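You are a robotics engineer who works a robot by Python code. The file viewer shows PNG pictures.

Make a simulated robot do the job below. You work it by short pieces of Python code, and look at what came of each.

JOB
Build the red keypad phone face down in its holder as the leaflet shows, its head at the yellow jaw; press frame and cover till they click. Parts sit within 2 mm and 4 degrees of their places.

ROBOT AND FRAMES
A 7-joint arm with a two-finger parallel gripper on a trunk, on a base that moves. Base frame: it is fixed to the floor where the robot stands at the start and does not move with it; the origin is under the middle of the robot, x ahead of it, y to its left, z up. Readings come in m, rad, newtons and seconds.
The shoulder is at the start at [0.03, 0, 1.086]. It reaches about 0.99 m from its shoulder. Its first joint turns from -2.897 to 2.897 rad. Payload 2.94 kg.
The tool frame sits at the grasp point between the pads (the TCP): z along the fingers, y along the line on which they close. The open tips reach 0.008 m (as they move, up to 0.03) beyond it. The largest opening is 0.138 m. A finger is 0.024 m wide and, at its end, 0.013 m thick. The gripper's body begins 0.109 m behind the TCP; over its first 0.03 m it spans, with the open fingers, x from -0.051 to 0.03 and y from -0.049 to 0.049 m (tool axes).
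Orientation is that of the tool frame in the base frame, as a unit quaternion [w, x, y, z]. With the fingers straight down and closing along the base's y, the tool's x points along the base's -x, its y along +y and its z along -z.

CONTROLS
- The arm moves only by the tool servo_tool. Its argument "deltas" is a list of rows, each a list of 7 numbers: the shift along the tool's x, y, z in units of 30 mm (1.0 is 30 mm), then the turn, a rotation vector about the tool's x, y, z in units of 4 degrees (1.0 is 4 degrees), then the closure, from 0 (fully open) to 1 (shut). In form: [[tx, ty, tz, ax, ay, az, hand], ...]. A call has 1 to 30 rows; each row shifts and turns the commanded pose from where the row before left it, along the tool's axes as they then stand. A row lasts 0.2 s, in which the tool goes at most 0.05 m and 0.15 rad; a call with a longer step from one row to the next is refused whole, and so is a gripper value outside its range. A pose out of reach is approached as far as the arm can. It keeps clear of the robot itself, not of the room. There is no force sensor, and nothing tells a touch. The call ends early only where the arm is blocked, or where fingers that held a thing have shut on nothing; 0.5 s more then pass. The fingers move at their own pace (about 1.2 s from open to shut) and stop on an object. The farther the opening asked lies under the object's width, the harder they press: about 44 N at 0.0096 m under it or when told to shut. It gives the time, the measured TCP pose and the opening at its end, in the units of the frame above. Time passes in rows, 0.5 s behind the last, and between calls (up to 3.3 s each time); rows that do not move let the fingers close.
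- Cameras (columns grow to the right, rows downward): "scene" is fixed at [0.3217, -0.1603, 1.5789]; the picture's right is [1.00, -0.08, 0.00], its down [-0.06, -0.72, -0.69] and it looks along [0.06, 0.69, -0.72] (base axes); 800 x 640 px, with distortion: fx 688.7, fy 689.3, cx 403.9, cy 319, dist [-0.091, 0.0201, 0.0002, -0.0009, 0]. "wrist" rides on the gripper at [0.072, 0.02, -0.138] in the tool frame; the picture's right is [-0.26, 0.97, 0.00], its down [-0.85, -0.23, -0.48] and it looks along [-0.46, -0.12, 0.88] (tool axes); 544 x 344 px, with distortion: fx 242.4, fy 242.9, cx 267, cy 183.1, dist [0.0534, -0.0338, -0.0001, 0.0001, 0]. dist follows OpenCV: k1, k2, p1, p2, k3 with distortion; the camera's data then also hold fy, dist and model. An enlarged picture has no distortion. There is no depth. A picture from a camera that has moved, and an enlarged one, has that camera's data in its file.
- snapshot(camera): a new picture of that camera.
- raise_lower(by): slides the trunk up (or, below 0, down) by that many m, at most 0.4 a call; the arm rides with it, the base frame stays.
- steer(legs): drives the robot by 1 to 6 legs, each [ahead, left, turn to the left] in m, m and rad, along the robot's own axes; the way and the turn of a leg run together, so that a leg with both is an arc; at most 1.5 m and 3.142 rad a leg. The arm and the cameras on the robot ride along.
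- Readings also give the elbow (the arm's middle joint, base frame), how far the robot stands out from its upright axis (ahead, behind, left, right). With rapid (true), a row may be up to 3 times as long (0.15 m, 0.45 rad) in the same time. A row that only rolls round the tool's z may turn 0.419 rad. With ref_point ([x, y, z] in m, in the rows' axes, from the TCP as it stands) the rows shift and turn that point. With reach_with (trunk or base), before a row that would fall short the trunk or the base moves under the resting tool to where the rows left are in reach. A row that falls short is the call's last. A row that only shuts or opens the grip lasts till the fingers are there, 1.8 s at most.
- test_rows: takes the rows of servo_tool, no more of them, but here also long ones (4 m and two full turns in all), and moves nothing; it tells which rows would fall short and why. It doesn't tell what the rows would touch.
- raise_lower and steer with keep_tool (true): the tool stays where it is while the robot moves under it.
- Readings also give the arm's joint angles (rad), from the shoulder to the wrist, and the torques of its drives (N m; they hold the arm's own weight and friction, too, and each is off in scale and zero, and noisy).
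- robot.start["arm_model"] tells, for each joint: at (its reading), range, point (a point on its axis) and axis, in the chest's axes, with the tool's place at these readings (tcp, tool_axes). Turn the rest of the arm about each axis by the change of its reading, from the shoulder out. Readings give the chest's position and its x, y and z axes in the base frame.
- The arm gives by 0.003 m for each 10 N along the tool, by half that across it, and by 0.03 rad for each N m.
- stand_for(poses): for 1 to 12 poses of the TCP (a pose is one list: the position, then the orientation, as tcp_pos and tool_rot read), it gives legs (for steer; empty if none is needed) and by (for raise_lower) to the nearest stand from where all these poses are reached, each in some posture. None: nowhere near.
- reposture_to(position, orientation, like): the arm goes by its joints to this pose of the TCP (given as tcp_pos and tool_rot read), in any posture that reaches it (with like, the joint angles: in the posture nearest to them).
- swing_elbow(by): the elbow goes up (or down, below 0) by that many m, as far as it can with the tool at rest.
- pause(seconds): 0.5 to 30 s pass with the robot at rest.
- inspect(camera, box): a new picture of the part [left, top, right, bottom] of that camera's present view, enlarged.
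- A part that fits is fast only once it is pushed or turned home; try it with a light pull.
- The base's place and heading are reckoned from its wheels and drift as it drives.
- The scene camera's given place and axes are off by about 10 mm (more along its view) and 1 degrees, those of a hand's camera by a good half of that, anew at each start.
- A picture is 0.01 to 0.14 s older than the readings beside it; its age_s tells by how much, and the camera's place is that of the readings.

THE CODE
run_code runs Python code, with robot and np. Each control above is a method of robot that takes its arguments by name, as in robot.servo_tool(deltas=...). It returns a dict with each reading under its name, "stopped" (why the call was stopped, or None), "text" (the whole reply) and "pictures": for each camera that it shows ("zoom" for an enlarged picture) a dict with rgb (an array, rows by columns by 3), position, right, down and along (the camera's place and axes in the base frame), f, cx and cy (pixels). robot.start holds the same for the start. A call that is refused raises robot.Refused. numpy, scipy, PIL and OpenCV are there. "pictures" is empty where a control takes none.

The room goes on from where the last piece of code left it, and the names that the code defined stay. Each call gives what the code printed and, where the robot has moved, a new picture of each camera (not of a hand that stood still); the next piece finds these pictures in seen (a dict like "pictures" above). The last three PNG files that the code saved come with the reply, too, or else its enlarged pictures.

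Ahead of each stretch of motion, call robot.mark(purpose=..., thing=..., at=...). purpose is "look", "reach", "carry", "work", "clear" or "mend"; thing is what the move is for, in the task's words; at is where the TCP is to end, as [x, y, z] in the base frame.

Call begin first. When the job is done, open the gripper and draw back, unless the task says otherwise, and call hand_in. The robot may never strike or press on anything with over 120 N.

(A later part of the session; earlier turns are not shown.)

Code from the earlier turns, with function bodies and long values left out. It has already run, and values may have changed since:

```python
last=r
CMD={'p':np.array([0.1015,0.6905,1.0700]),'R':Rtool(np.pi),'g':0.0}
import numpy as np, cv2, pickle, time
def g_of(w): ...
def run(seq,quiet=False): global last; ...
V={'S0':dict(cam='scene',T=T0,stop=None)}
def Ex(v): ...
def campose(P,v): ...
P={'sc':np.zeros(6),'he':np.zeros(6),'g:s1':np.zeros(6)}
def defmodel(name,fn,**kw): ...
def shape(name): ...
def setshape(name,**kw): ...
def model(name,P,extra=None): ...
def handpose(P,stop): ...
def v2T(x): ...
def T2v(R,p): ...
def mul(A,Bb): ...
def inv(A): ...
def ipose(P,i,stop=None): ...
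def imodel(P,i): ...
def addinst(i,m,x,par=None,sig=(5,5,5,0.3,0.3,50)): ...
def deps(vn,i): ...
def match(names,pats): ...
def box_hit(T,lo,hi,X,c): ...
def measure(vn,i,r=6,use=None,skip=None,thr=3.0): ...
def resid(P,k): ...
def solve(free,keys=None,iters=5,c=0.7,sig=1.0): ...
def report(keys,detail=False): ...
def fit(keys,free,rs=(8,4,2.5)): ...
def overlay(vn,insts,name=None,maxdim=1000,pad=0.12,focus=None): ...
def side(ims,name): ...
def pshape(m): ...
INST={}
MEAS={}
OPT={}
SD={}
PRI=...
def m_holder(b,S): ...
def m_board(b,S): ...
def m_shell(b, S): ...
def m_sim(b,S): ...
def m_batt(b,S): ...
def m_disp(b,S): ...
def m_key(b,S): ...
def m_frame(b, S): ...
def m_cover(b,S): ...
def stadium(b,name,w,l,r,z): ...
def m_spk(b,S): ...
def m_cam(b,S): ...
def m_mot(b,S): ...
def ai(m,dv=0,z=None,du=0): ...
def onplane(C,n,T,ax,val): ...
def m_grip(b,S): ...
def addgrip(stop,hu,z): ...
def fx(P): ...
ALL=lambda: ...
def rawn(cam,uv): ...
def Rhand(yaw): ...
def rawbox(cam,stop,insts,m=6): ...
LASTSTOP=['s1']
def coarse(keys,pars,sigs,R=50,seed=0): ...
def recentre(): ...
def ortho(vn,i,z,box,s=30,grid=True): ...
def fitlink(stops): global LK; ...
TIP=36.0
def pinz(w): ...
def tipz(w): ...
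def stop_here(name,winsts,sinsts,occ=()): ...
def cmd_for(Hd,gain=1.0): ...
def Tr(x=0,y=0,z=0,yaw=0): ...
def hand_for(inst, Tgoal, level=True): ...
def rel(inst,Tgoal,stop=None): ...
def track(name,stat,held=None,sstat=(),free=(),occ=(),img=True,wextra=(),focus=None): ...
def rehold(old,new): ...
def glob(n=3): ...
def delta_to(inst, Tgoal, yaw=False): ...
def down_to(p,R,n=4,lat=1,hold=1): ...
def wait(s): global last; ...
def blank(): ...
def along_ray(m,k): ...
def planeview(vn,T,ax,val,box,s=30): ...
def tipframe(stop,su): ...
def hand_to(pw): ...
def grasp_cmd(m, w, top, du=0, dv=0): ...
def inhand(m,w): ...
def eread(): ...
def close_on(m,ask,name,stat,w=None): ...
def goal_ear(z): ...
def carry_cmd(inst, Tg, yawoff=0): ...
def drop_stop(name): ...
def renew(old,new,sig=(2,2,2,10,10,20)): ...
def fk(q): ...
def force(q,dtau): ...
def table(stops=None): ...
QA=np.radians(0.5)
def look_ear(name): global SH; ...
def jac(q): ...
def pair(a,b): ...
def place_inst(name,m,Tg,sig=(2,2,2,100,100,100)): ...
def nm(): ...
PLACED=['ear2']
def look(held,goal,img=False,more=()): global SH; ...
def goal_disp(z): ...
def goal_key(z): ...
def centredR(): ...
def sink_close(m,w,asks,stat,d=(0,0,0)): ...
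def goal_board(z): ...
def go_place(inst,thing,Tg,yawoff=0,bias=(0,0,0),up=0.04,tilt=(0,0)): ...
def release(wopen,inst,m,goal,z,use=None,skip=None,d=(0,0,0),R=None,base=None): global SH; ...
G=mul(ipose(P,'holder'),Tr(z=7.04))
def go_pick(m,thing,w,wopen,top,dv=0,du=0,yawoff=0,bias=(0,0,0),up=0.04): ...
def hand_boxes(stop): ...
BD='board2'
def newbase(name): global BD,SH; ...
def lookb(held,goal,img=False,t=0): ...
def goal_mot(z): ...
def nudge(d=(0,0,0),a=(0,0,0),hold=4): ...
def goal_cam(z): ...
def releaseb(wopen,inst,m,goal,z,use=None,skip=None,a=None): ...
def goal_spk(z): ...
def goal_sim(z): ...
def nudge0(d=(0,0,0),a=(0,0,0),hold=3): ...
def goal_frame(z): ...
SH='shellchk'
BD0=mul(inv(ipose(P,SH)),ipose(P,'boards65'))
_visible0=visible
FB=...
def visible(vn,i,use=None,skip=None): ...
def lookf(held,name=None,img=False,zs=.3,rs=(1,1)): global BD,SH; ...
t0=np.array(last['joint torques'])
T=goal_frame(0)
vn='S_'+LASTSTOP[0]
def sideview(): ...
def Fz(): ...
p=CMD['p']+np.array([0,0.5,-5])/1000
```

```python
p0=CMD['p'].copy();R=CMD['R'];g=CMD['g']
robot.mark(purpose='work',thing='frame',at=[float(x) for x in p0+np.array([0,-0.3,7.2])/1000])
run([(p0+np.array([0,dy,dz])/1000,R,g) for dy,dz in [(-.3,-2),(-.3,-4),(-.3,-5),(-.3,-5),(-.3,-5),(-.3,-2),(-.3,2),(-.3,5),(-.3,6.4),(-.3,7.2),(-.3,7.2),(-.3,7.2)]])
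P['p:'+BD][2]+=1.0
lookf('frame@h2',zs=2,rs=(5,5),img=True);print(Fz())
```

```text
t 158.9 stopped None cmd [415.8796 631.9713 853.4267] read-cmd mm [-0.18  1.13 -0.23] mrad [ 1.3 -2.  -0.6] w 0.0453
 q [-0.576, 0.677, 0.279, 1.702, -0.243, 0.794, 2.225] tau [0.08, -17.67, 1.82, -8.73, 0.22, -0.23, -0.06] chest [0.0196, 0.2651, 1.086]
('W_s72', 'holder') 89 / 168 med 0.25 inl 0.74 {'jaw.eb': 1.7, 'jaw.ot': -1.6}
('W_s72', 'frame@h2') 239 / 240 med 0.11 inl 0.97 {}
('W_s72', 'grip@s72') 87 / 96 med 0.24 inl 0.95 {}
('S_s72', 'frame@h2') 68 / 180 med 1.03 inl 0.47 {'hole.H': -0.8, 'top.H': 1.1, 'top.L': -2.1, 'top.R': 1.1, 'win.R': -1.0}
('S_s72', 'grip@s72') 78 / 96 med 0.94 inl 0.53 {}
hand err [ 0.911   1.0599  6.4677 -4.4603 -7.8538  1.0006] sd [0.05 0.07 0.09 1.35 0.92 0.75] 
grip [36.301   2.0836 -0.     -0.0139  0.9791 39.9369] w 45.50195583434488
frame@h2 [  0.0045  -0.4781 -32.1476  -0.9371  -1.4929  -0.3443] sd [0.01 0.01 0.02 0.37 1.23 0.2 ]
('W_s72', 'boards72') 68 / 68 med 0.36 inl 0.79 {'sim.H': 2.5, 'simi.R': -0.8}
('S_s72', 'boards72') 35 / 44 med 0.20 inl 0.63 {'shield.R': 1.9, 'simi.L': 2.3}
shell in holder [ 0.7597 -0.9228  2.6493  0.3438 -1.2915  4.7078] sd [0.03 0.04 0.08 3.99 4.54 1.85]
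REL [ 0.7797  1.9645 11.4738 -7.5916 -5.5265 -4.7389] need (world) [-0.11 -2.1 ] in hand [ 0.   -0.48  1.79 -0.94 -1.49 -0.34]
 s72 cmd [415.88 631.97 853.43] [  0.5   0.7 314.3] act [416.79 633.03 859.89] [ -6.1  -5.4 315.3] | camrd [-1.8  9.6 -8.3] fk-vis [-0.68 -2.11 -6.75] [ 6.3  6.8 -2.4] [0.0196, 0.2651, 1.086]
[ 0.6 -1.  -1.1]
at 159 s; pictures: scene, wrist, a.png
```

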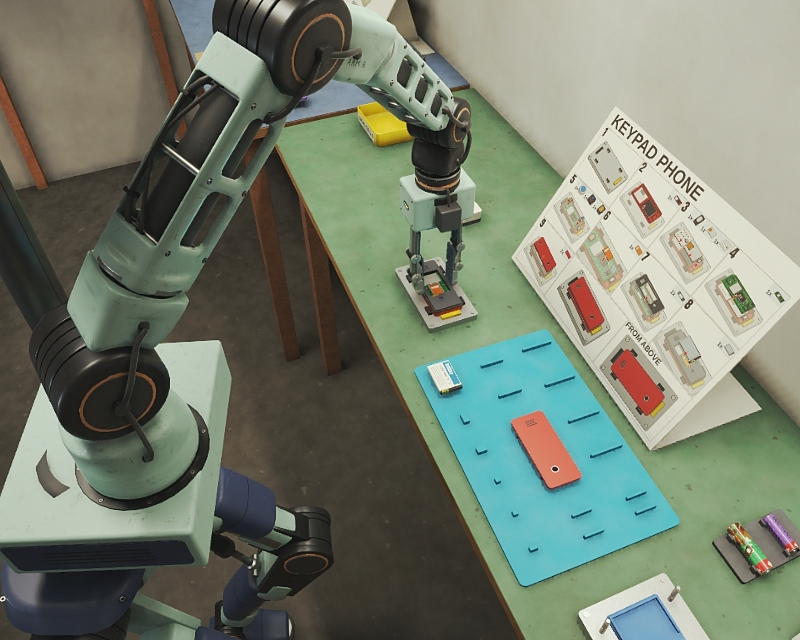

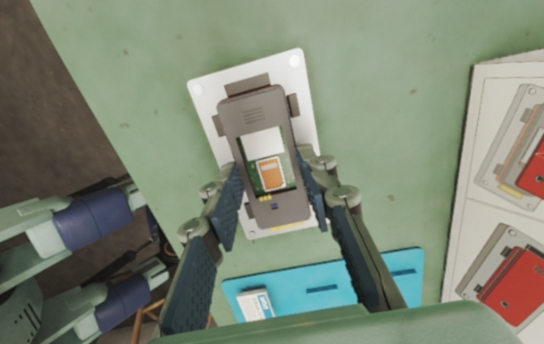

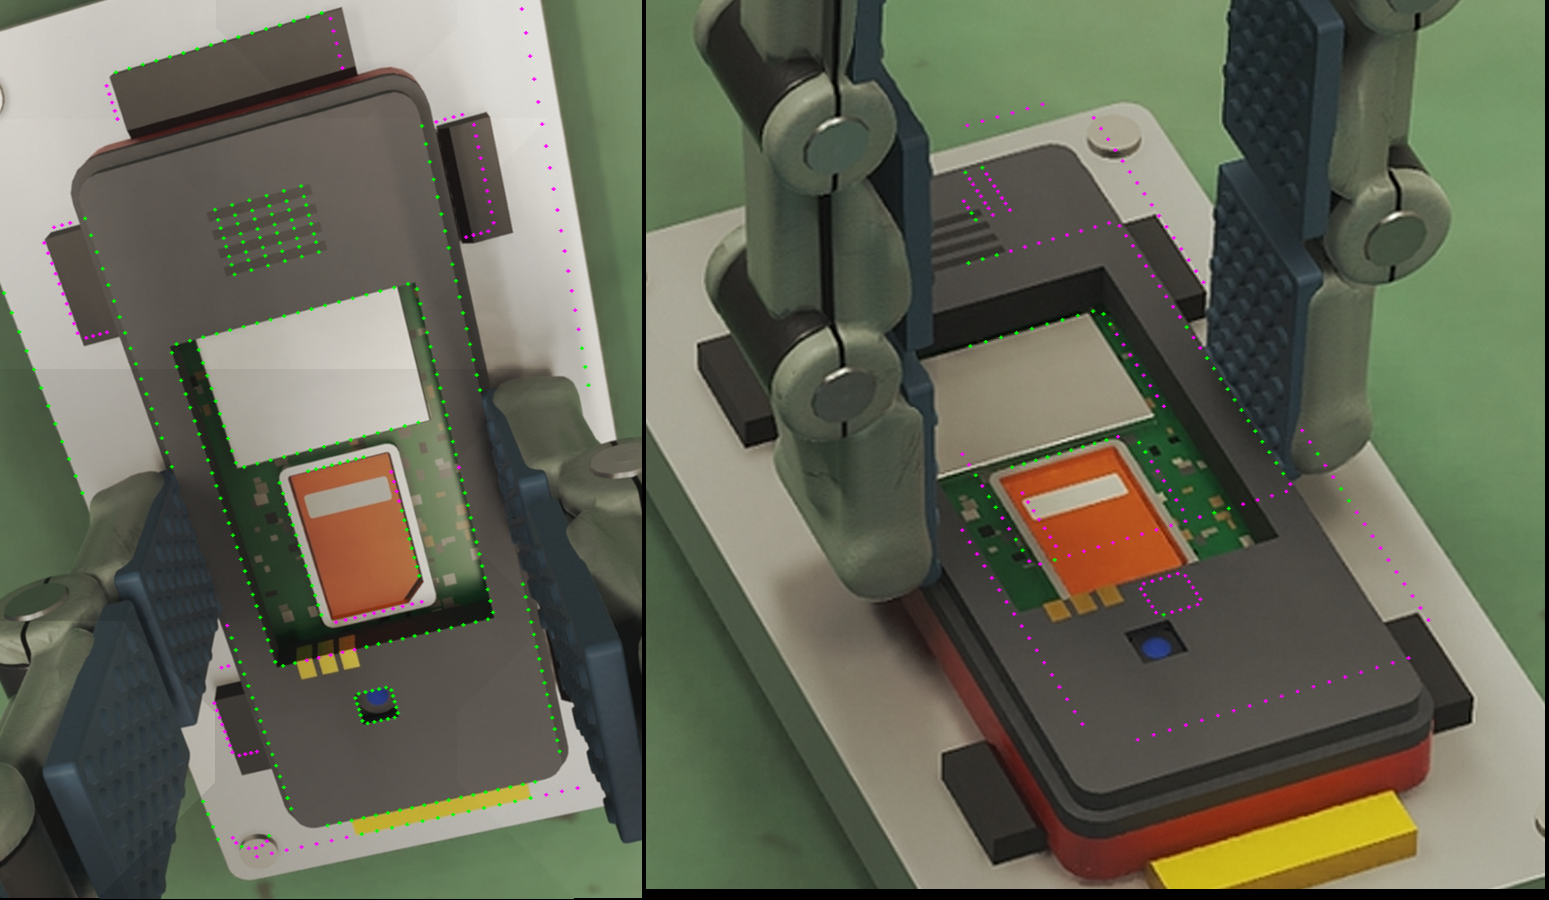

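```python
def refit(name,held,g0=(.3,-.2,0,1,0,0),stat=('holder',)):
    P['g:'+name]=np.array(g0,float);g='grip@'+name;hl=[held] if held else []
    ks=[('W_'+name,m) for m in list(stat)+hl+[g]]+[('S_'+name,m) for m in hl+[g]]
    for k in [k for k in MEAS if k[0] in('W_'+name,'S_'+name)]: MEAS.pop(k)
    coarse([k for k in ks if k[1]!=held],['g:'+name],[[.7,.7,.7,4,4,4]])
    fit(ks,['g:'+name,'p:'+g]+['p:'+h for h in hl],rs=(5,3,2));report(ks);print(P['g:'+name])
refit('s72','frame@h2')
P['p:'+BD]=P['p:boards71']+[0,0,1,0,0,0]
lookf('frame@h2','s72',zs=2,rs=(5,5),img=True);print(Fz())
import shutil;shutil.copy('a.png','b.png');sideview()
```

```text
('W_s72', 'holder') 187 / 187 med 0.09 inl 1.00 {}
('W_s72', 'frame@h2') 239 / 240 med 0.11 inl 0.97 {}
('W_s72', 'grip@s72') 87 / 96 med 0.25 inl 0.95 {}
('S_s72', 'frame@h2') 180 / 180 med 0.09 inl 0.99 {}
('S_s72', 'grip@s72') 96 / 96 med 0.19 inl 0.94 {}
[-0.4946 -0.2477 -0.1516  1.1267 -1.2377 -0.5021]
('W_s72', 'boards72') 68 / 68 med 0.08 inl 1.00 {}
('S_s72', 'boards72') 52 / 52 med 0.06 inl 1.00 {}
shell in holder [-0.3821  0.5546  1.1814 -2.0379 -2.0062 -0.1371] sd [0.02 0.03 0.05 2.59 4.19 1.49]
REL [ 0.02   -0.1002  6.3143  2.0285 -0.3267 -1.4044] need (world) [-0.03  0.08] in hand [ 0.   -0.48  1.79 -1.06 -1.58 -0.34]
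 s72 cmd [415.88 631.97 853.43] [  0.5   0.7 314.3] act [415.39 631.72 853.28] [  1.2  -0.9 313.8] | camrd [-7.4  3.  -6.8] fk-vis [ 0.72 -0.8  -0.13] [ 0.7  0.2 -0.9] [0.0196, 0.2651, 1.086]
[ 0.6 -1.  -1.1]
at 159 s; pictures: b.png, a.png
```

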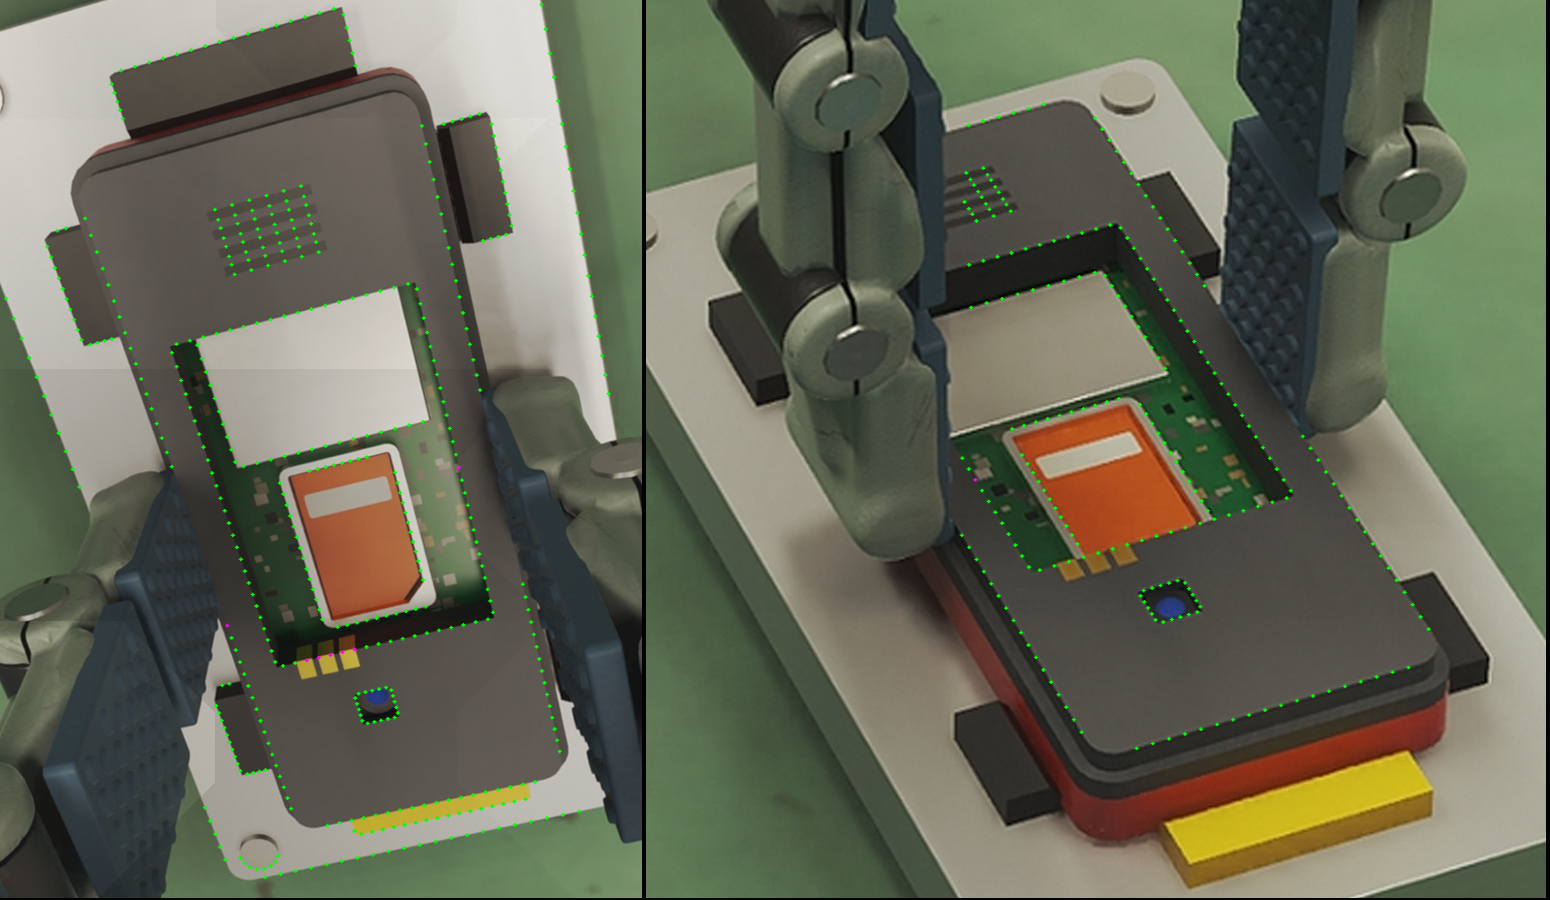

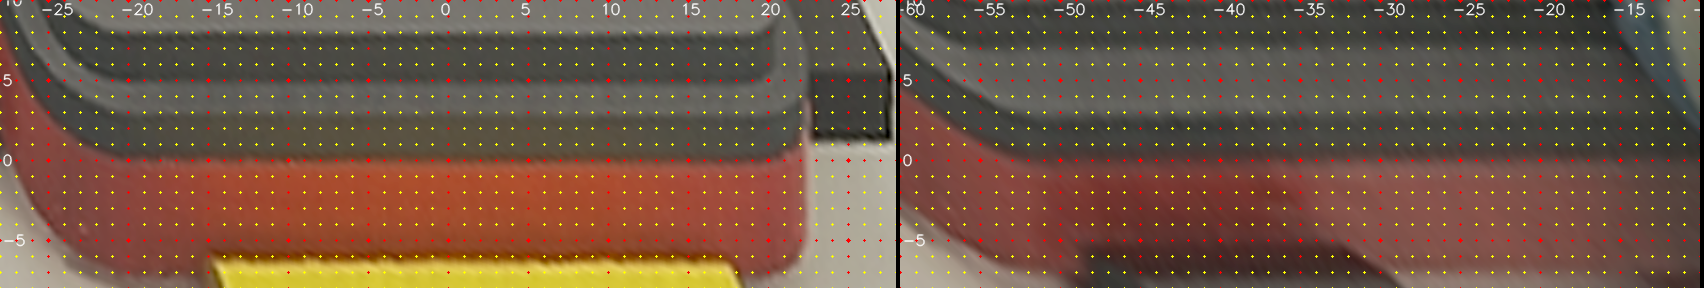

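```python
p=CMD['p']+np.array([0.5,-0.1,-2.0])/1000;R=CMD['R']
robot.mark(purpose='clear',thing='frame',at=[float(x) for x in p])
run(down_to(p,R,2,1,hold=1)+[(p,R,g_of(0.0505))]*2)
P['g:'+LASTSTOP[0]]=P['g:'+LASTSTOP[0]]
go_pick('batt','battery',34,41,2.3,bias=(0.3,0.4,0.2))
track(nm(),['batt'],None,sstat=['batt'],img=True,focus=['batt']);print(inhand('batt',34));table([LASTSTOP[0]])
```

```text
t 160.2 stopped None cmd [416.3796 631.8713 851.4267] read-cmd mm [ 0.12 -0.57 -0.63] mrad [ 2.5 -0.4 -0.6] w 0.0507
 q [-0.574, 0.684, 0.279, 1.7, -0.243, 0.791, 2.224] tau [0.22, -17.87, 1.15, -7.84, -0.04, -0.15, -0.03] chest [0.0196, 0.2651, 1.086]
16
t 163.5 stopped None cmd [411.8953 448.4333 842.5604] read-cmd mm [-0.1  -0.13 -1.06] mrad [-0.3 -0.8  4.5] w 0.0407
 q [-0.251, 0.476, 0.248, 2.117, -0.211, 0.569, 1.93] tau [0.48, -13.08, 0.58, -6.42, -0.1, -0.16, -0.06] chest [0.0195, 0.2651, 1.086]
('W_s73', 'batt') 88 / 92 med 0.10 inl 0.99 {}
('W_s73', 'grip@s73') 95 / 96 med 0.19 inl 0.97 {}
('S_s73', 'batt') 86 / 86 med 0.31 inl 1.00 {}
('S_s73', 'grip@s73') 96 / 96 med 0.12 inl 0.99 {}
hand err [-0.1538  0.0741  0.5232 -0.6198  0.4875 -0.0656] sd [0.02 0.03 0.1  1.8  0.69 0.83] 
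grip [34.284   2.0709  0.0224  0.0031  1.0034 39.9373] w 41.4680546797429
[ 0.5702  0.181   1.9775 -0.0367 -1.3235  1.2659]
 s73 cmd [411.9  448.43 842.56] [  0.5   0.7 289.3] act [411.74 448.51 843.08] [  0.1   1.3 289.2] | camrd [-8.1  1.  -6.1] fk-vis [ 1.07 -0.31 -0.44] [ 1.  -4.   4.1] [0.0195, 0.2651, 1.086]
at 164 s; pictures: scene, wrist, a.png
```

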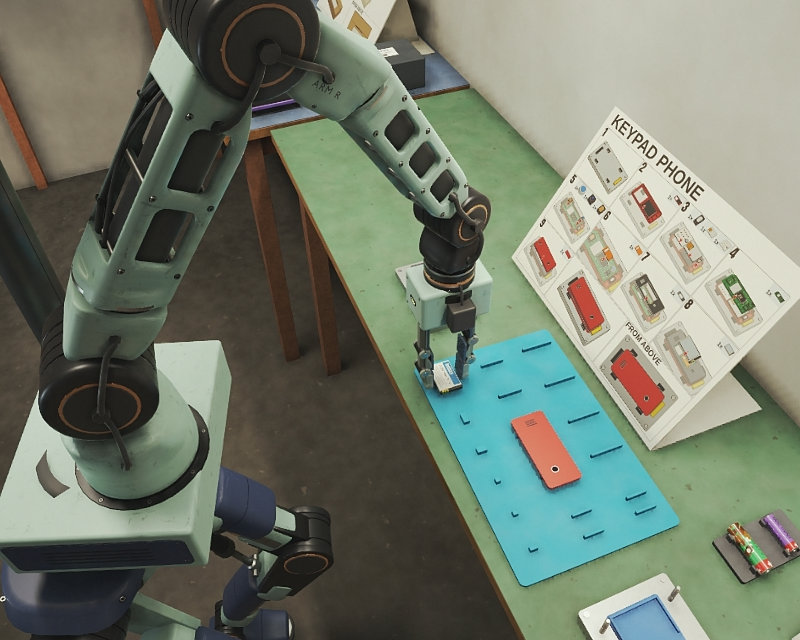

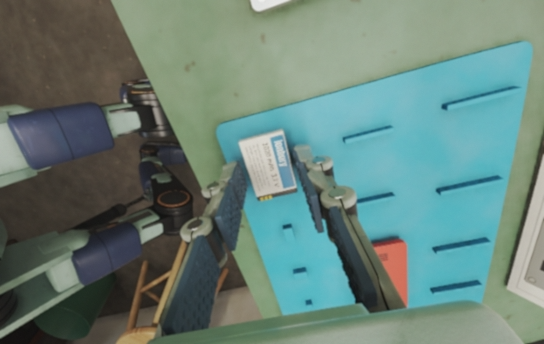

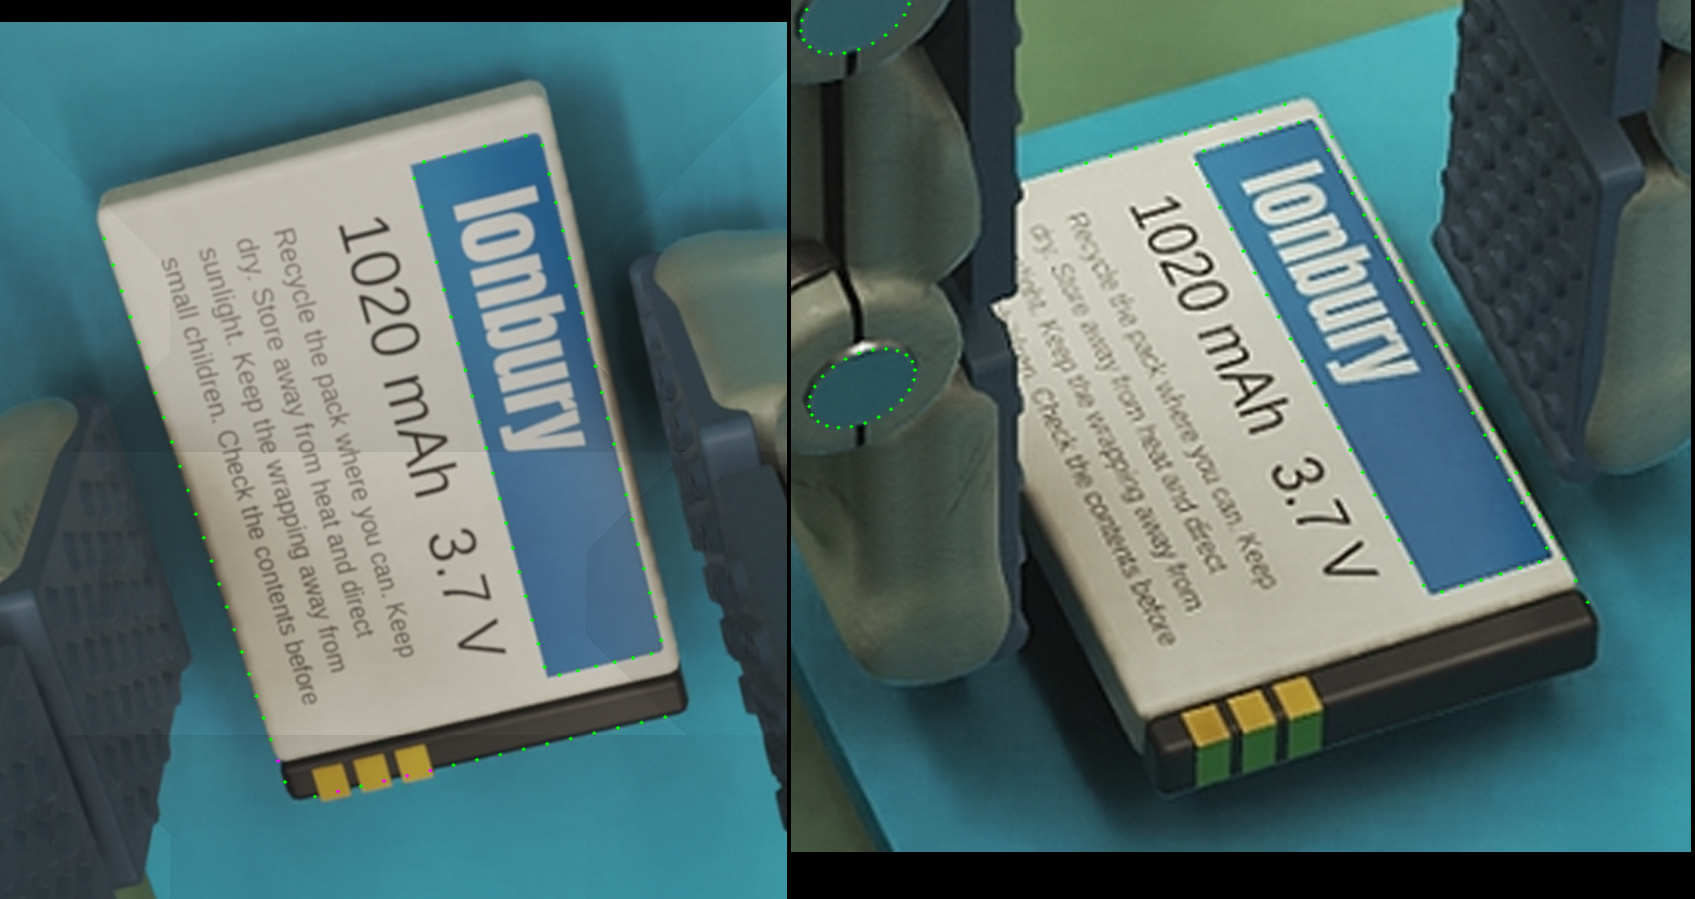

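```python
ks=sink_close('batt',34,[37.2,33.9,30.2],[])
```

```text
t 164.9 stopped None cmd [411.8953 448.4333 842.5604] read-cmd mm [-0.1  -0.23 -0.66] mrad [ 0.  -2.1  5.8] w 0.0342
 q [-0.251, 0.475, 0.248, 2.117, -0.209, 0.571, 1.93] tau [0.07, -13.25, 0.45, -6.78, -0.03, -0.09, -0.03] chest [0.0196, 0.2651, 1.086]
('W_s74', 'batt@h') 88 / 92 med 0.11 inl 1.00 {}
('W_s74', 'grip@s74') 95 / 96 med 0.22 inl 0.97 {}
('S_s74', 'batt@h') 84 / 84 med 0.10 inl 1.00 {}
('S_s74', 'grip@s74') 96 / 96 med 0.12 inl 0.99 {}
hand err [-0.1516  0.2258  0.4551 -0.4374 -2.3492  2.724 ] sd [0.07 0.43 0.52 1.84 0.86 1.14] 
grip [30.4941  2.1041 -0.007   0.0083  0.9852 39.9493] w 33.888284053340115
batt@h [  0.0063   0.3067 -31.8942   1.9875   4.6749   0.1948] sd [0.02 0.06 0.11 2.73 5.21 1.18]
in hand [0.0063 0.3067 2.0134 1.9875 4.6749 0.1948]
moved [-0.4725  0.2528 -0.0316  1.4479  4.553   0.4513]
at 165 s; pictures: scene, wrist, a.png
```

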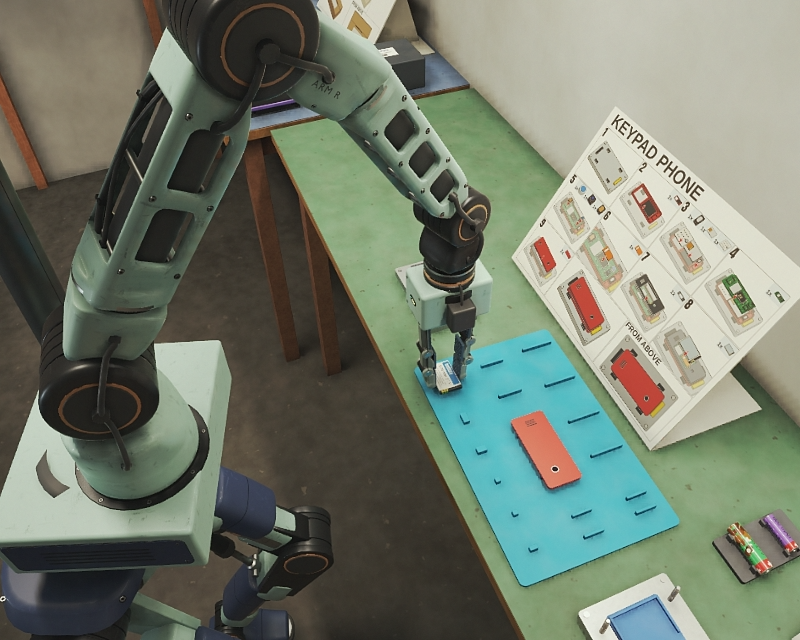

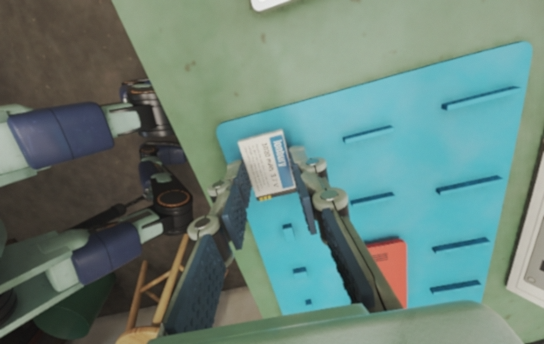

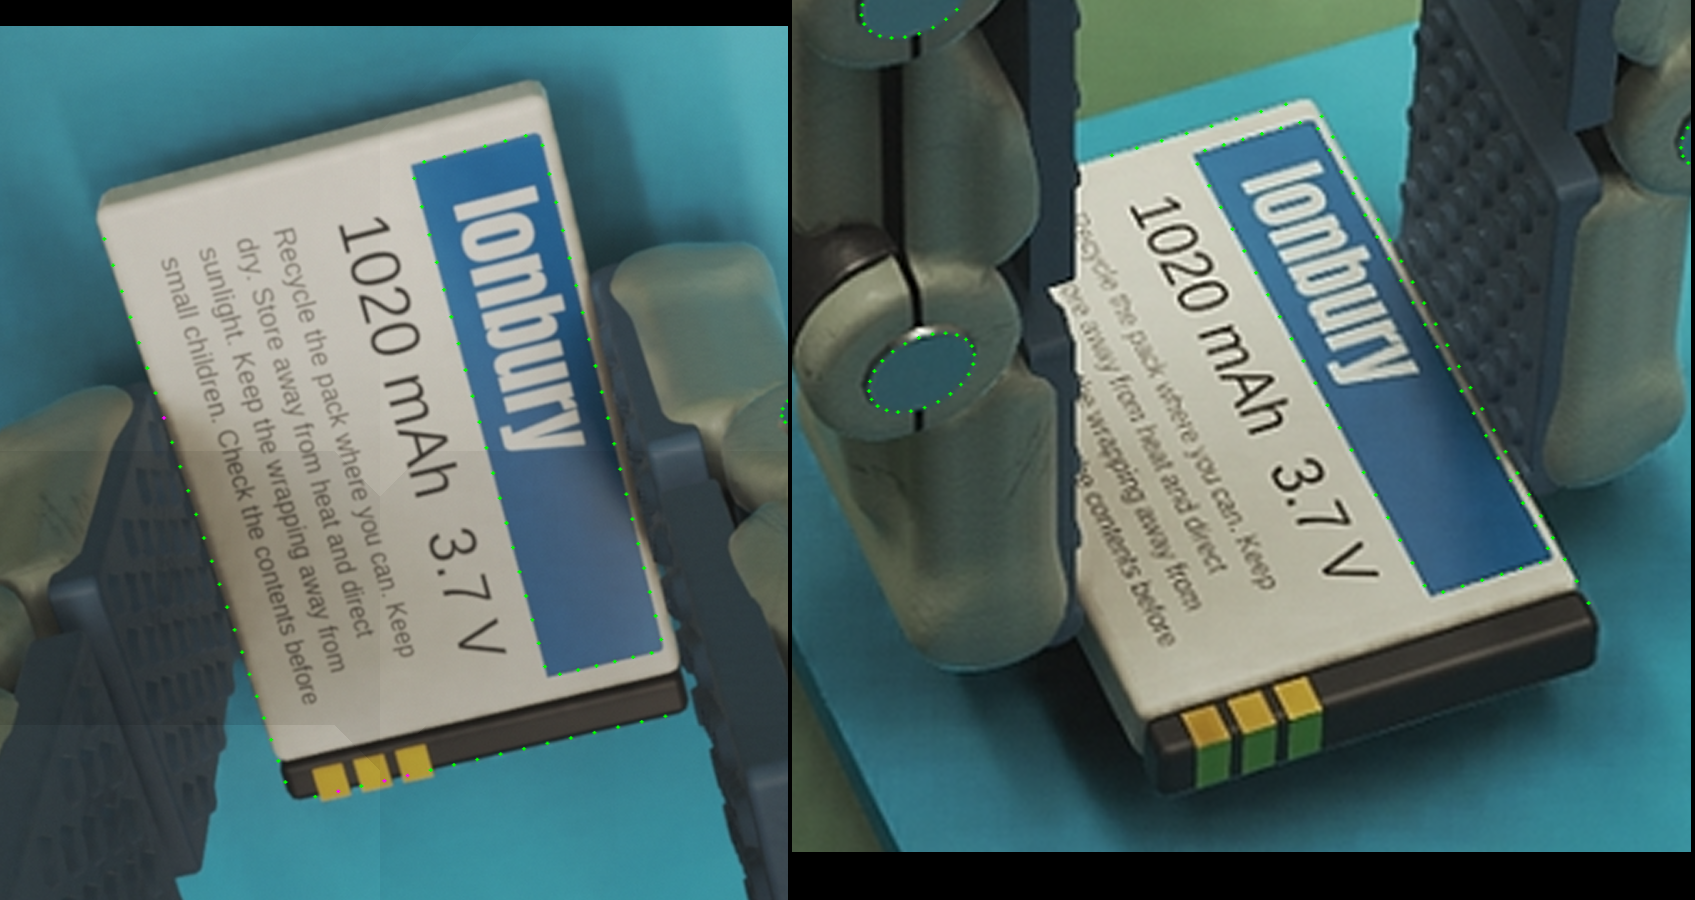

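```python
place_inst('frame2','frame',mul(G,Tr(-0.2,0.1,6.1)),sig=(1,1,.3,1,1,10));FR='frame2';PLACED.append(FR)
def goal_batt(z): return mul(ipose(P,FR),Tr(0,shape('frame')['wv'],z))
def lookF(held,goal,img=False,t=0):
    global FR
    name=nm();renew(FR,'frame'+name,(1,1,.3,1,1,10));PLACED[PLACED.index(FR)]='frame'+name;FR='frame'+name
    track(name,[FR,'holder'],held,sstat=[FR],free=[FR],occ=[SH]+PLACED,img=img,focus=[held])
    x=rel(held,goal(0));print('frame in holder',rel(FR,G));print('REL',x,'bottom',(v2T(x)[0]@[0,0,-t]+x[:3]).round(2),'tip0 over frame',round(T2v(*mul(inv(ipose(P,FR)),handpose(P,name)))[2]+P['p:grip@'+name][1]-TIP,2))
    print('need (world)',(ipose(P,FR)[0]@-(v2T(x)[0]@[0,0,-t]+x[:3]))[:2].round(2))
    table([name])
    if not img: blank()
SH='shellchk'
go_place('batt@h','battery',goal_batt(6.6),bias=(0.2,-0.3,0.0))
addinst('batt@h2','batt',P['p:batt@h'],par='hand',sig=(.5,.5,.5,15,15,5))
lookF('batt@h2',goal_batt,img=True,t=5.3)
```

```text
18
t 168.6 stopped None cmd [414.4784 634.8341 858.2207] read-cmd mm [-0.18 -0.03 -0.02] mrad [-0.3 -0.8  4.4] w 0.0342
 q [-0.586, 0.67, 0.274, 1.696, -0.236, 0.806, 2.222] tau [0.27, -17.58, 1.07, -8.1, -0.01, -0.07, -0.05] chest [0.0196, 0.2651, 1.0863]
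('W_s75', 'frames75') 149 / 156 med 0.17 inl 0.96 {}
('W_s75', 'holder') 171 / 172 med 0.15 inl 1.00 {}
('W_s75', 'batt@h2') 87 / 92 med 0.16 inl 0.97 {}
('W_s75', 'grip@s75') 79 / 96 med 0.24 inl 0.94 {}
('S_s75', 'batt@h2') 84 / 84 med 0.08 inl 1.00 {}
('S_s75', 'frames75') 118 / 119 med 0.08 inl 1.00 {}
('S_s75', 'grip@s75') 93 / 96 med 0.17 inl 0.90 {}
hand err [-0.6248 -0.2058  0.5895  0.0056 -0.5413  3.645 ] sd [0.03 0.03 0.05 0.68 0.61 0.37] 
grip [30.4676  2.1226 -0.0027 -0.0044  0.9995 39.9122] w 33.835146811069926
batt@h2 [  0.0112   0.2994 -31.8755   1.829    3.6509   0.0194] sd [0.02 0.04 0.07 2.21 4.77 1.17]
frames75 [416.342  631.5261 819.8875   0.5308  -0.2898 313.1313] sd [0.02 0.02 0.04 0.71 0.95 0.57]
frame in holder [ 0.4428  0.4234  6.2616  0.3643 -0.1928 -1.9099]
REL [-1.4048  0.0261  7.0456  1.6695  4.0947  4.3736] bottom [-1.43  0.03  1.75] tip0 over frame 5.04
need (world) [1.37 0.41]
 s75 cmd [414.48 634.83 858.22] [  0.5   0.7 313.8] act [413.85 634.63 858.81] [  0.4   0.2 317.5] | camrd [-6.8  3.6 -6.8] fk-vis [ 0.84 -0.63 -1.21] [ 0.7 -1.7 -1.2] [0.0196, 0.2651, 1.0863]
at 169 s; pictures: scene, wrist, a.png
```

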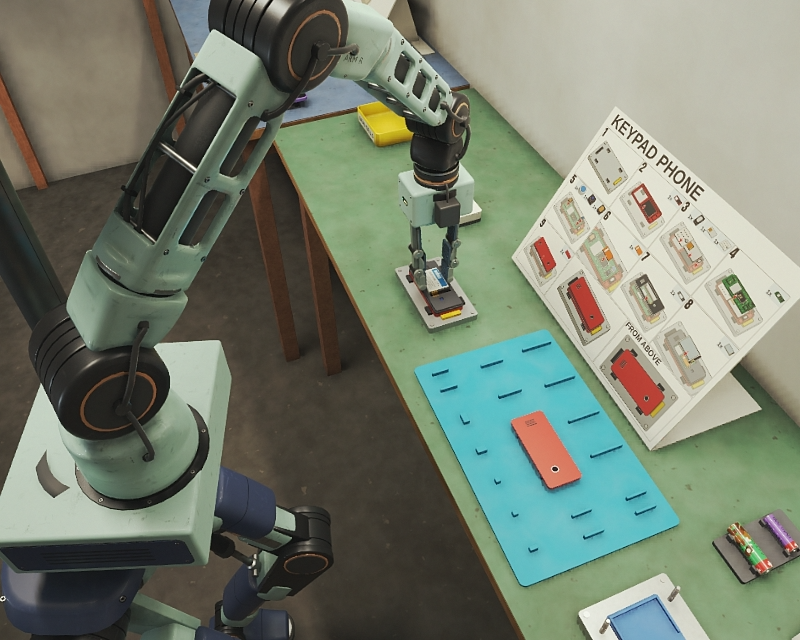

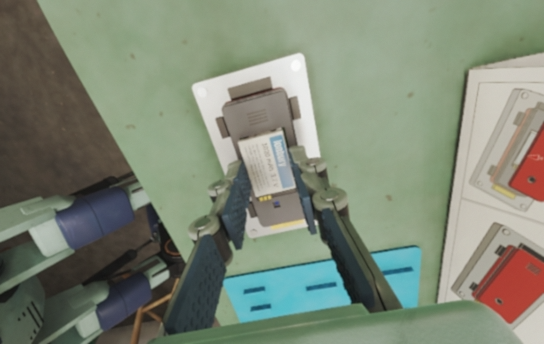

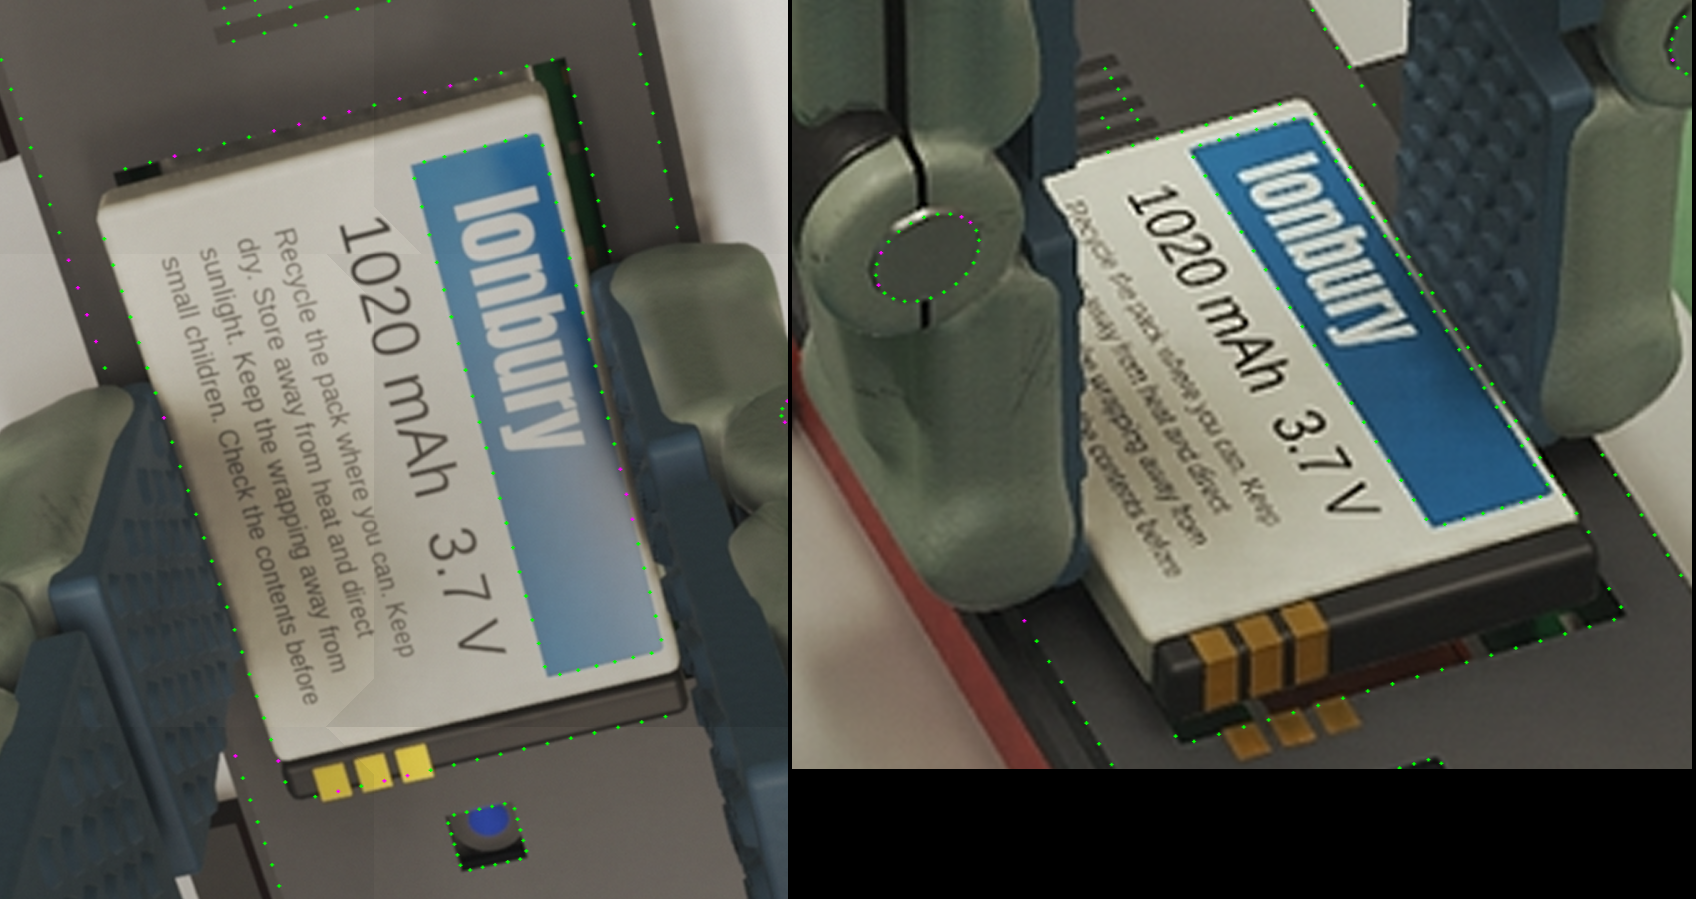

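```python
t0=np.array(last['joint torques'])
nudge0((1.1,0.1,-1),(1,-2,-0.25),hold=4)
lookF('batt@h2',goal_batt,t=5.3);print(Fz())
```

```text
t 169.7 stopped None cmd [415.5784 634.9341 857.2207] read-cmd mm [ 1.02 -0.93 -0.92] mrad [3.6 0.  6.6] w 0.0342
 q [-0.586, 0.661, 0.271, 1.716, -0.239, 0.777, 2.225] tau [0.31, -17.0, 1.09, -7.9, -0.03, -0.12, -0.05] chest [0.0196, 0.2651, 1.0863]
('W_s76', 'frames76') 144 / 149 med 0.12 inl 1.00 {}
('W_s76', 'holder') 173 / 174 med 0.12 inl 1.00 {}
('W_s76', 'batt@h2') 89 / 92 med 0.13 inl 0.98 {}
('W_s76', 'grip@s76') 81 / 96 med 0.22 inl 0.95 {}
('S_s76', 'batt@h2') 84 / 84 med 0.09 inl 1.00 {}
('S_s76', 'frames76') 116 / 116 med 0.10 inl 0.98 {}
('S_s76', 'grip@s76') 93 / 96 med 0.19 inl 0.90 {}
hand err [-0.3845 -0.7327  0.5064  3.4437  1.1092  5.7005] sd [0.03 0.03 0.04 0.61 0.61 0.36] 
grip [30.5049  2.0934 -0.0049  0.0007  0.972  39.9375] w 33.909790185577634
batt@h2 [  0.0062   0.2919 -31.8851   2.1078   4.916   -0.0594] sd [0.01 0.03 0.04 1.56 3.43 0.84]
frames76 [416.3066 631.5139 819.8272   0.8946  -0.4871 312.7964] sd [0.02 0.02 0.04 0.71 0.95 0.55]
frame in holder [ 0.4054  0.4229  6.2014  0.728  -0.3902 -2.2448]
REL [  0.3691  -0.5813   6.02     8.3003 -13.2267   4.5175] bottom [ 0.44 -0.54  0.72] tip0 over frame 3.99
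need (world) [-0.58  0.38]
 s76 cmd [415.58 634.93 857.22] [  3.5 -18.6 311.7] act [415.19 634.2  857.73] [  7.1 -18.6 317.3] | camrd [-7.3  1.  -5.6] fk-vis [-0.34 -0.83 -0.97] [-0.6  1.6  0.6] [0.0196, 0.2651, 1.0863]
[-0.1 -0.1  1.2]
at 170 s; pictures: scene, wrist, a.png
```

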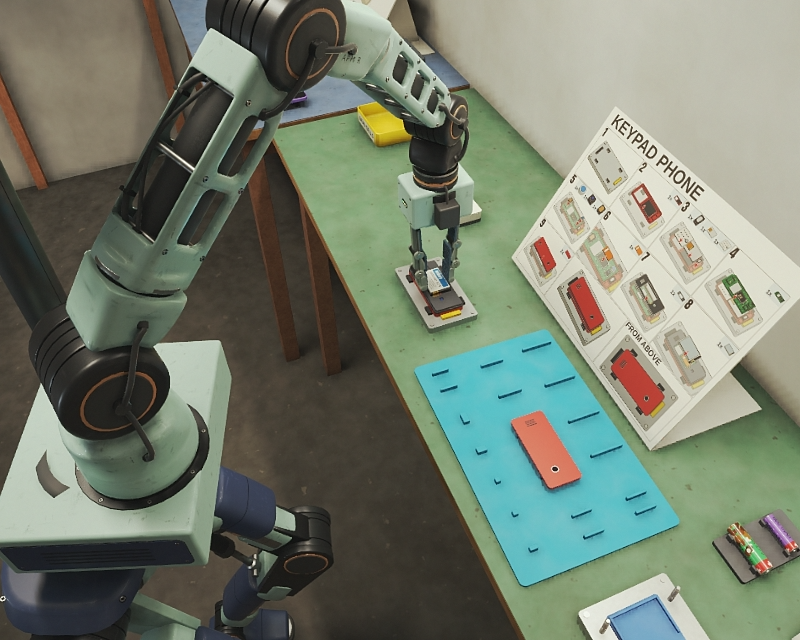

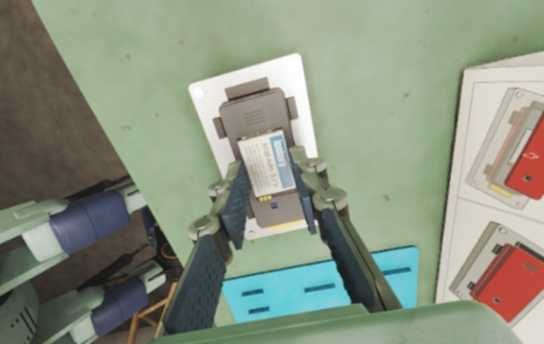

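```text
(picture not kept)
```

```python
t0=np.array(last['joint torques'])
R=Ex(np.array([1.2,2.1,0.15])*QA)@CMD['R'];p=CMD['p'].copy();g=CMD['g']
run([(p+np.array([0,0,dz])/1000,R,g) for dz in (0,0,-1,-2,-2,-2)])
lookF('batt@h2',goal_batt,t=5.3,img=True);print(Fz())
```

```text
t 171.0 stopped None cmd [415.5784 634.9341 855.2207] read-cmd mm [ 0.92  0.77 -1.22] mrad [ 2.1 -2.6  3.8] w 0.0342
 q [-0.571, 0.668, 0.279, 1.712, -0.227, 0.775, 2.206] tau [0.32, -16.9, 1.13, -7.89, -0.03, -0.15, -0.06] chest [0.0195, 0.2651, 1.0863]
('W_s77', 'frames77') 153 / 155 med 0.11 inl 0.99 {}
('W_s77', 'holder') 168 / 169 med 0.09 inl 1.00 {}
('W_s77', 'batt@h2') 89 / 92 med 0.13 inl 0.96 {}
('W_s77', 'grip@s77') 80 / 96 med 0.28 inl 0.94 {}
('S_s77', 'batt@h2') 84 / 84 med 0.07 inl 1.00 {}
('S_s77', 'frames77') 117 / 117 med 0.07 inl 0.98 {}
('S_s77', 'grip@s77') 92 / 96 med 0.16 inl 0.91 {}
hand err [-0.3498 -0.8423  0.4525  2.8539 -3.8933  4.9052] sd [0.03 0.03 0.04 0.62 0.64 0.37] 
grip [30.4869  2.1484 -0.0054 -0.0079  0.9907 39.9146] w 33.87381967676204
batt@h2 [  0.0045   0.2945 -31.8803   2.03     5.284   -0.1451] sd [0.01 0.02 0.04 1.28 2.83 0.69]
frames77 [416.3052 631.5007 819.855    1.3688  -0.6838 312.5975] sd [0.02 0.02 0.04 0.72 0.95 0.55]
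frame in holder [ 0.4     0.4108  6.2291  1.2022 -0.5869 -2.4437]
REL [ 0.0611 -0.253   3.9469 21.2333 -3.0097  5.0659] bottom [ 0.08 -0.14 -1.35] tip0 over frame 1.96
need (world) [-0.12  0.11]
 s77 cmd [415.58 634.93 855.22] [ 19.1  -4.4 312.8] act [415.23 634.09 855.67] [ 20.6  -9.  317.8] | camrd [-9.   3.5 -7.4] fk-vis [ 1.57 -0.5  -0.26] [ 0.8 -2.1 -0.3] [0.0195, 0.2651, 1.0863]
[-0.  -0.1  0.2]
at 171 s; pictures: scene, wrist, a.png
```

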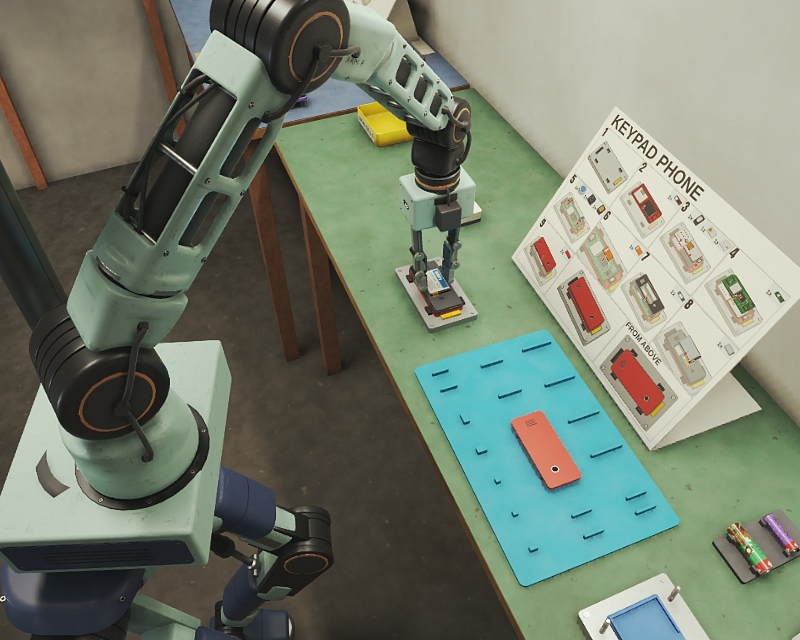

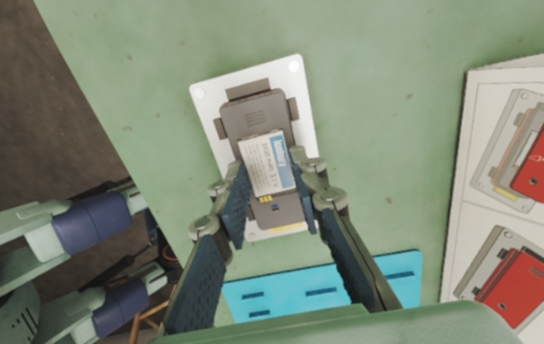

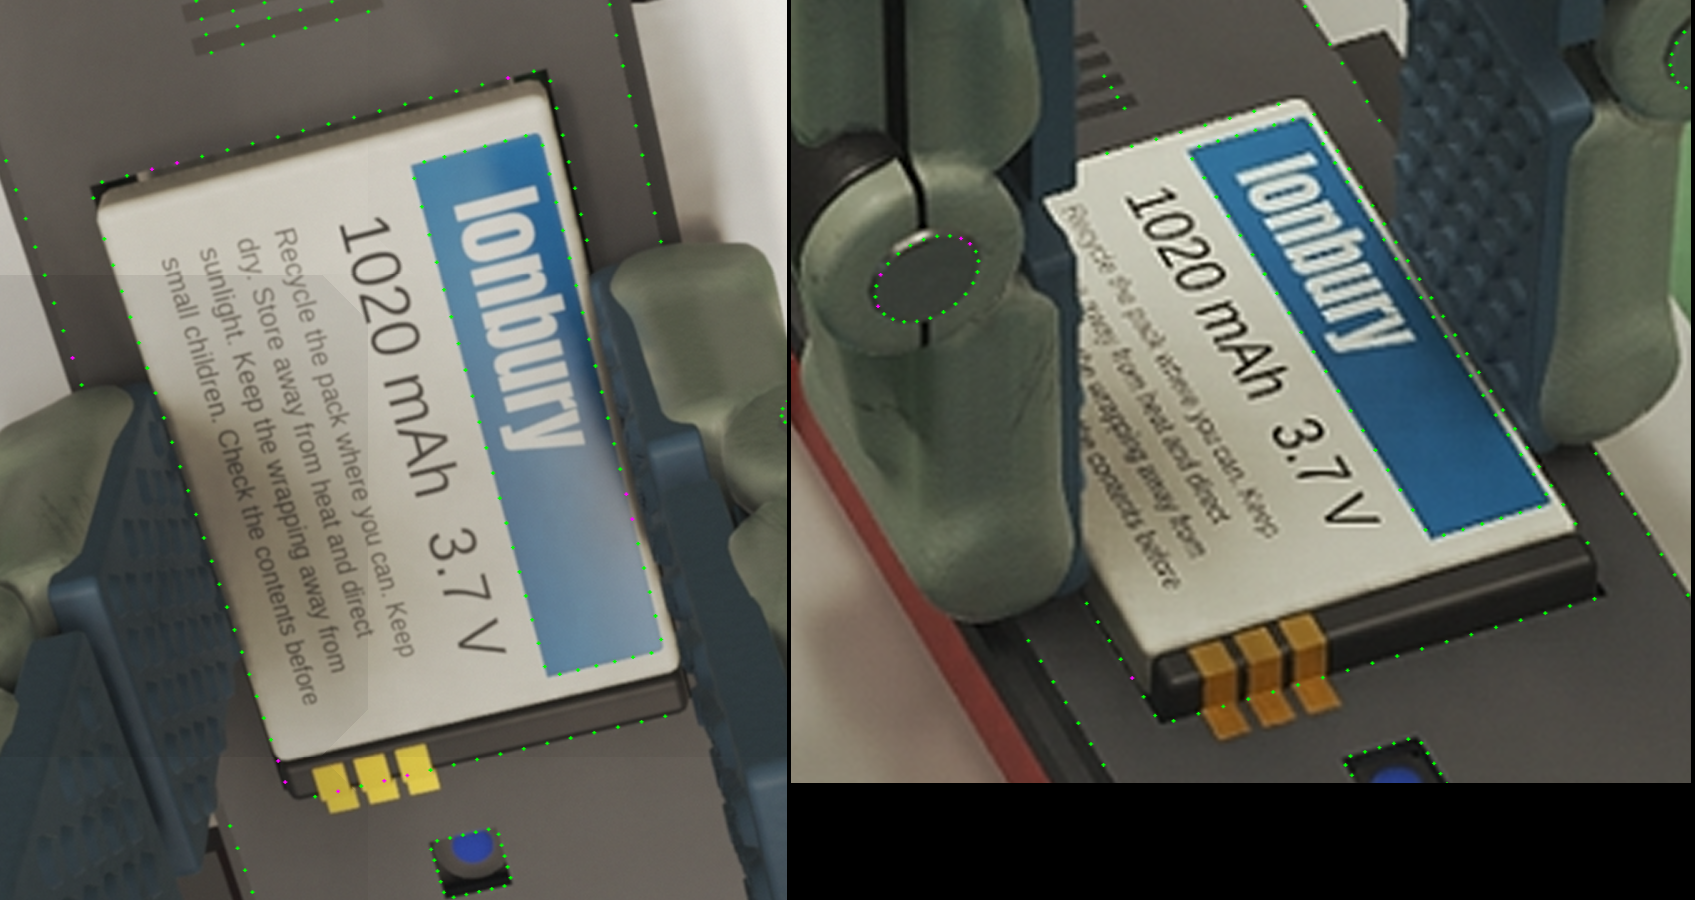

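```python
run([(CMD['p'],CMD['R'],g_of(0.0375))]*3)
place_inst('batt2','batt',goal_batt(-0.3),sig=(2,2,2,100,100,100))
name=nm();renew(FR,'frame'+name,(1,1,.3,1,1,10));PLACED[PLACED.index(FR)]='frame'+name;FR='frame'+name
track(name,[FR,'holder','batt2'],None,sstat=[FR,'batt2'],free=[FR,'batt2'],occ=[SH,'batt2']+PLACED,focus=['batt2']);PLACED.append('batt2')
print('frame in holder',rel(FR,G));print('SEAT',rel('batt2',goal_batt(0)))
```

```text
t 172.0 stopped None cmd [415.5784 634.9341 855.2207] read-cmd mm [ 0.92  0.77 -1.12] mrad [ 2.1 -2.6  3.8] w 0.0372
 q [-0.571, 0.668, 0.279, 1.712, -0.227, 0.775, 2.206] tau [0.09, -17.03, 1.21, -7.79, 0.03, -0.12, -0.04] chest [0.0196, 0.2651, 1.0863]
('W_s78', 'frames78') 203 / 203 med 0.12 inl 0.99 {}
('W_s78', 'holder') 173 / 174 med 0.07 inl 1.00 {}
('W_s78', 'batt2') 110 / 116 med 0.12 inl 0.95 {}
('W_s78', 'grip@s78') 84 / 96 med 0.30 inl 0.95 {}
('S_s78', 'frames78') 134 / 135 med 0.13 inl 0.99 {}
('S_s78', 'batt2') 84 / 84 med 0.11 inl 1.00 {}
('S_s78', 'grip@s78') 90 / 96 med 0.14 inl 0.92 {}
hand err [-0.3249 -0.903   0.5108  3.4294 -3.746   4.9345] sd [0.03 0.03 0.05 0.64 0.61 0.34] 
grip [32.483   2.1109  0.0144 -0.0021  0.9986 39.9271] w 37.86603466676895
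frames78 [415.6259 631.2185 819.8129   1.2257  -0.8002 311.0193] sd [0.02 0.02 0.04 0.65 0.93 0.52]
batt2 [414.7585 635.0705 819.6508  -0.8768  10.2674 313.8303] sd [0.03 0.04 0.07 2.41 5.47 1.07]
frame in holder [-0.3334  0.3529  6.1871  1.059  -0.7035 -4.0218]
SEAT [ 0.3529 -0.0742 -0.1673 -2.1003 11.071   2.805 ]
at 172 s; pictures: scene, wrist, a.png
```

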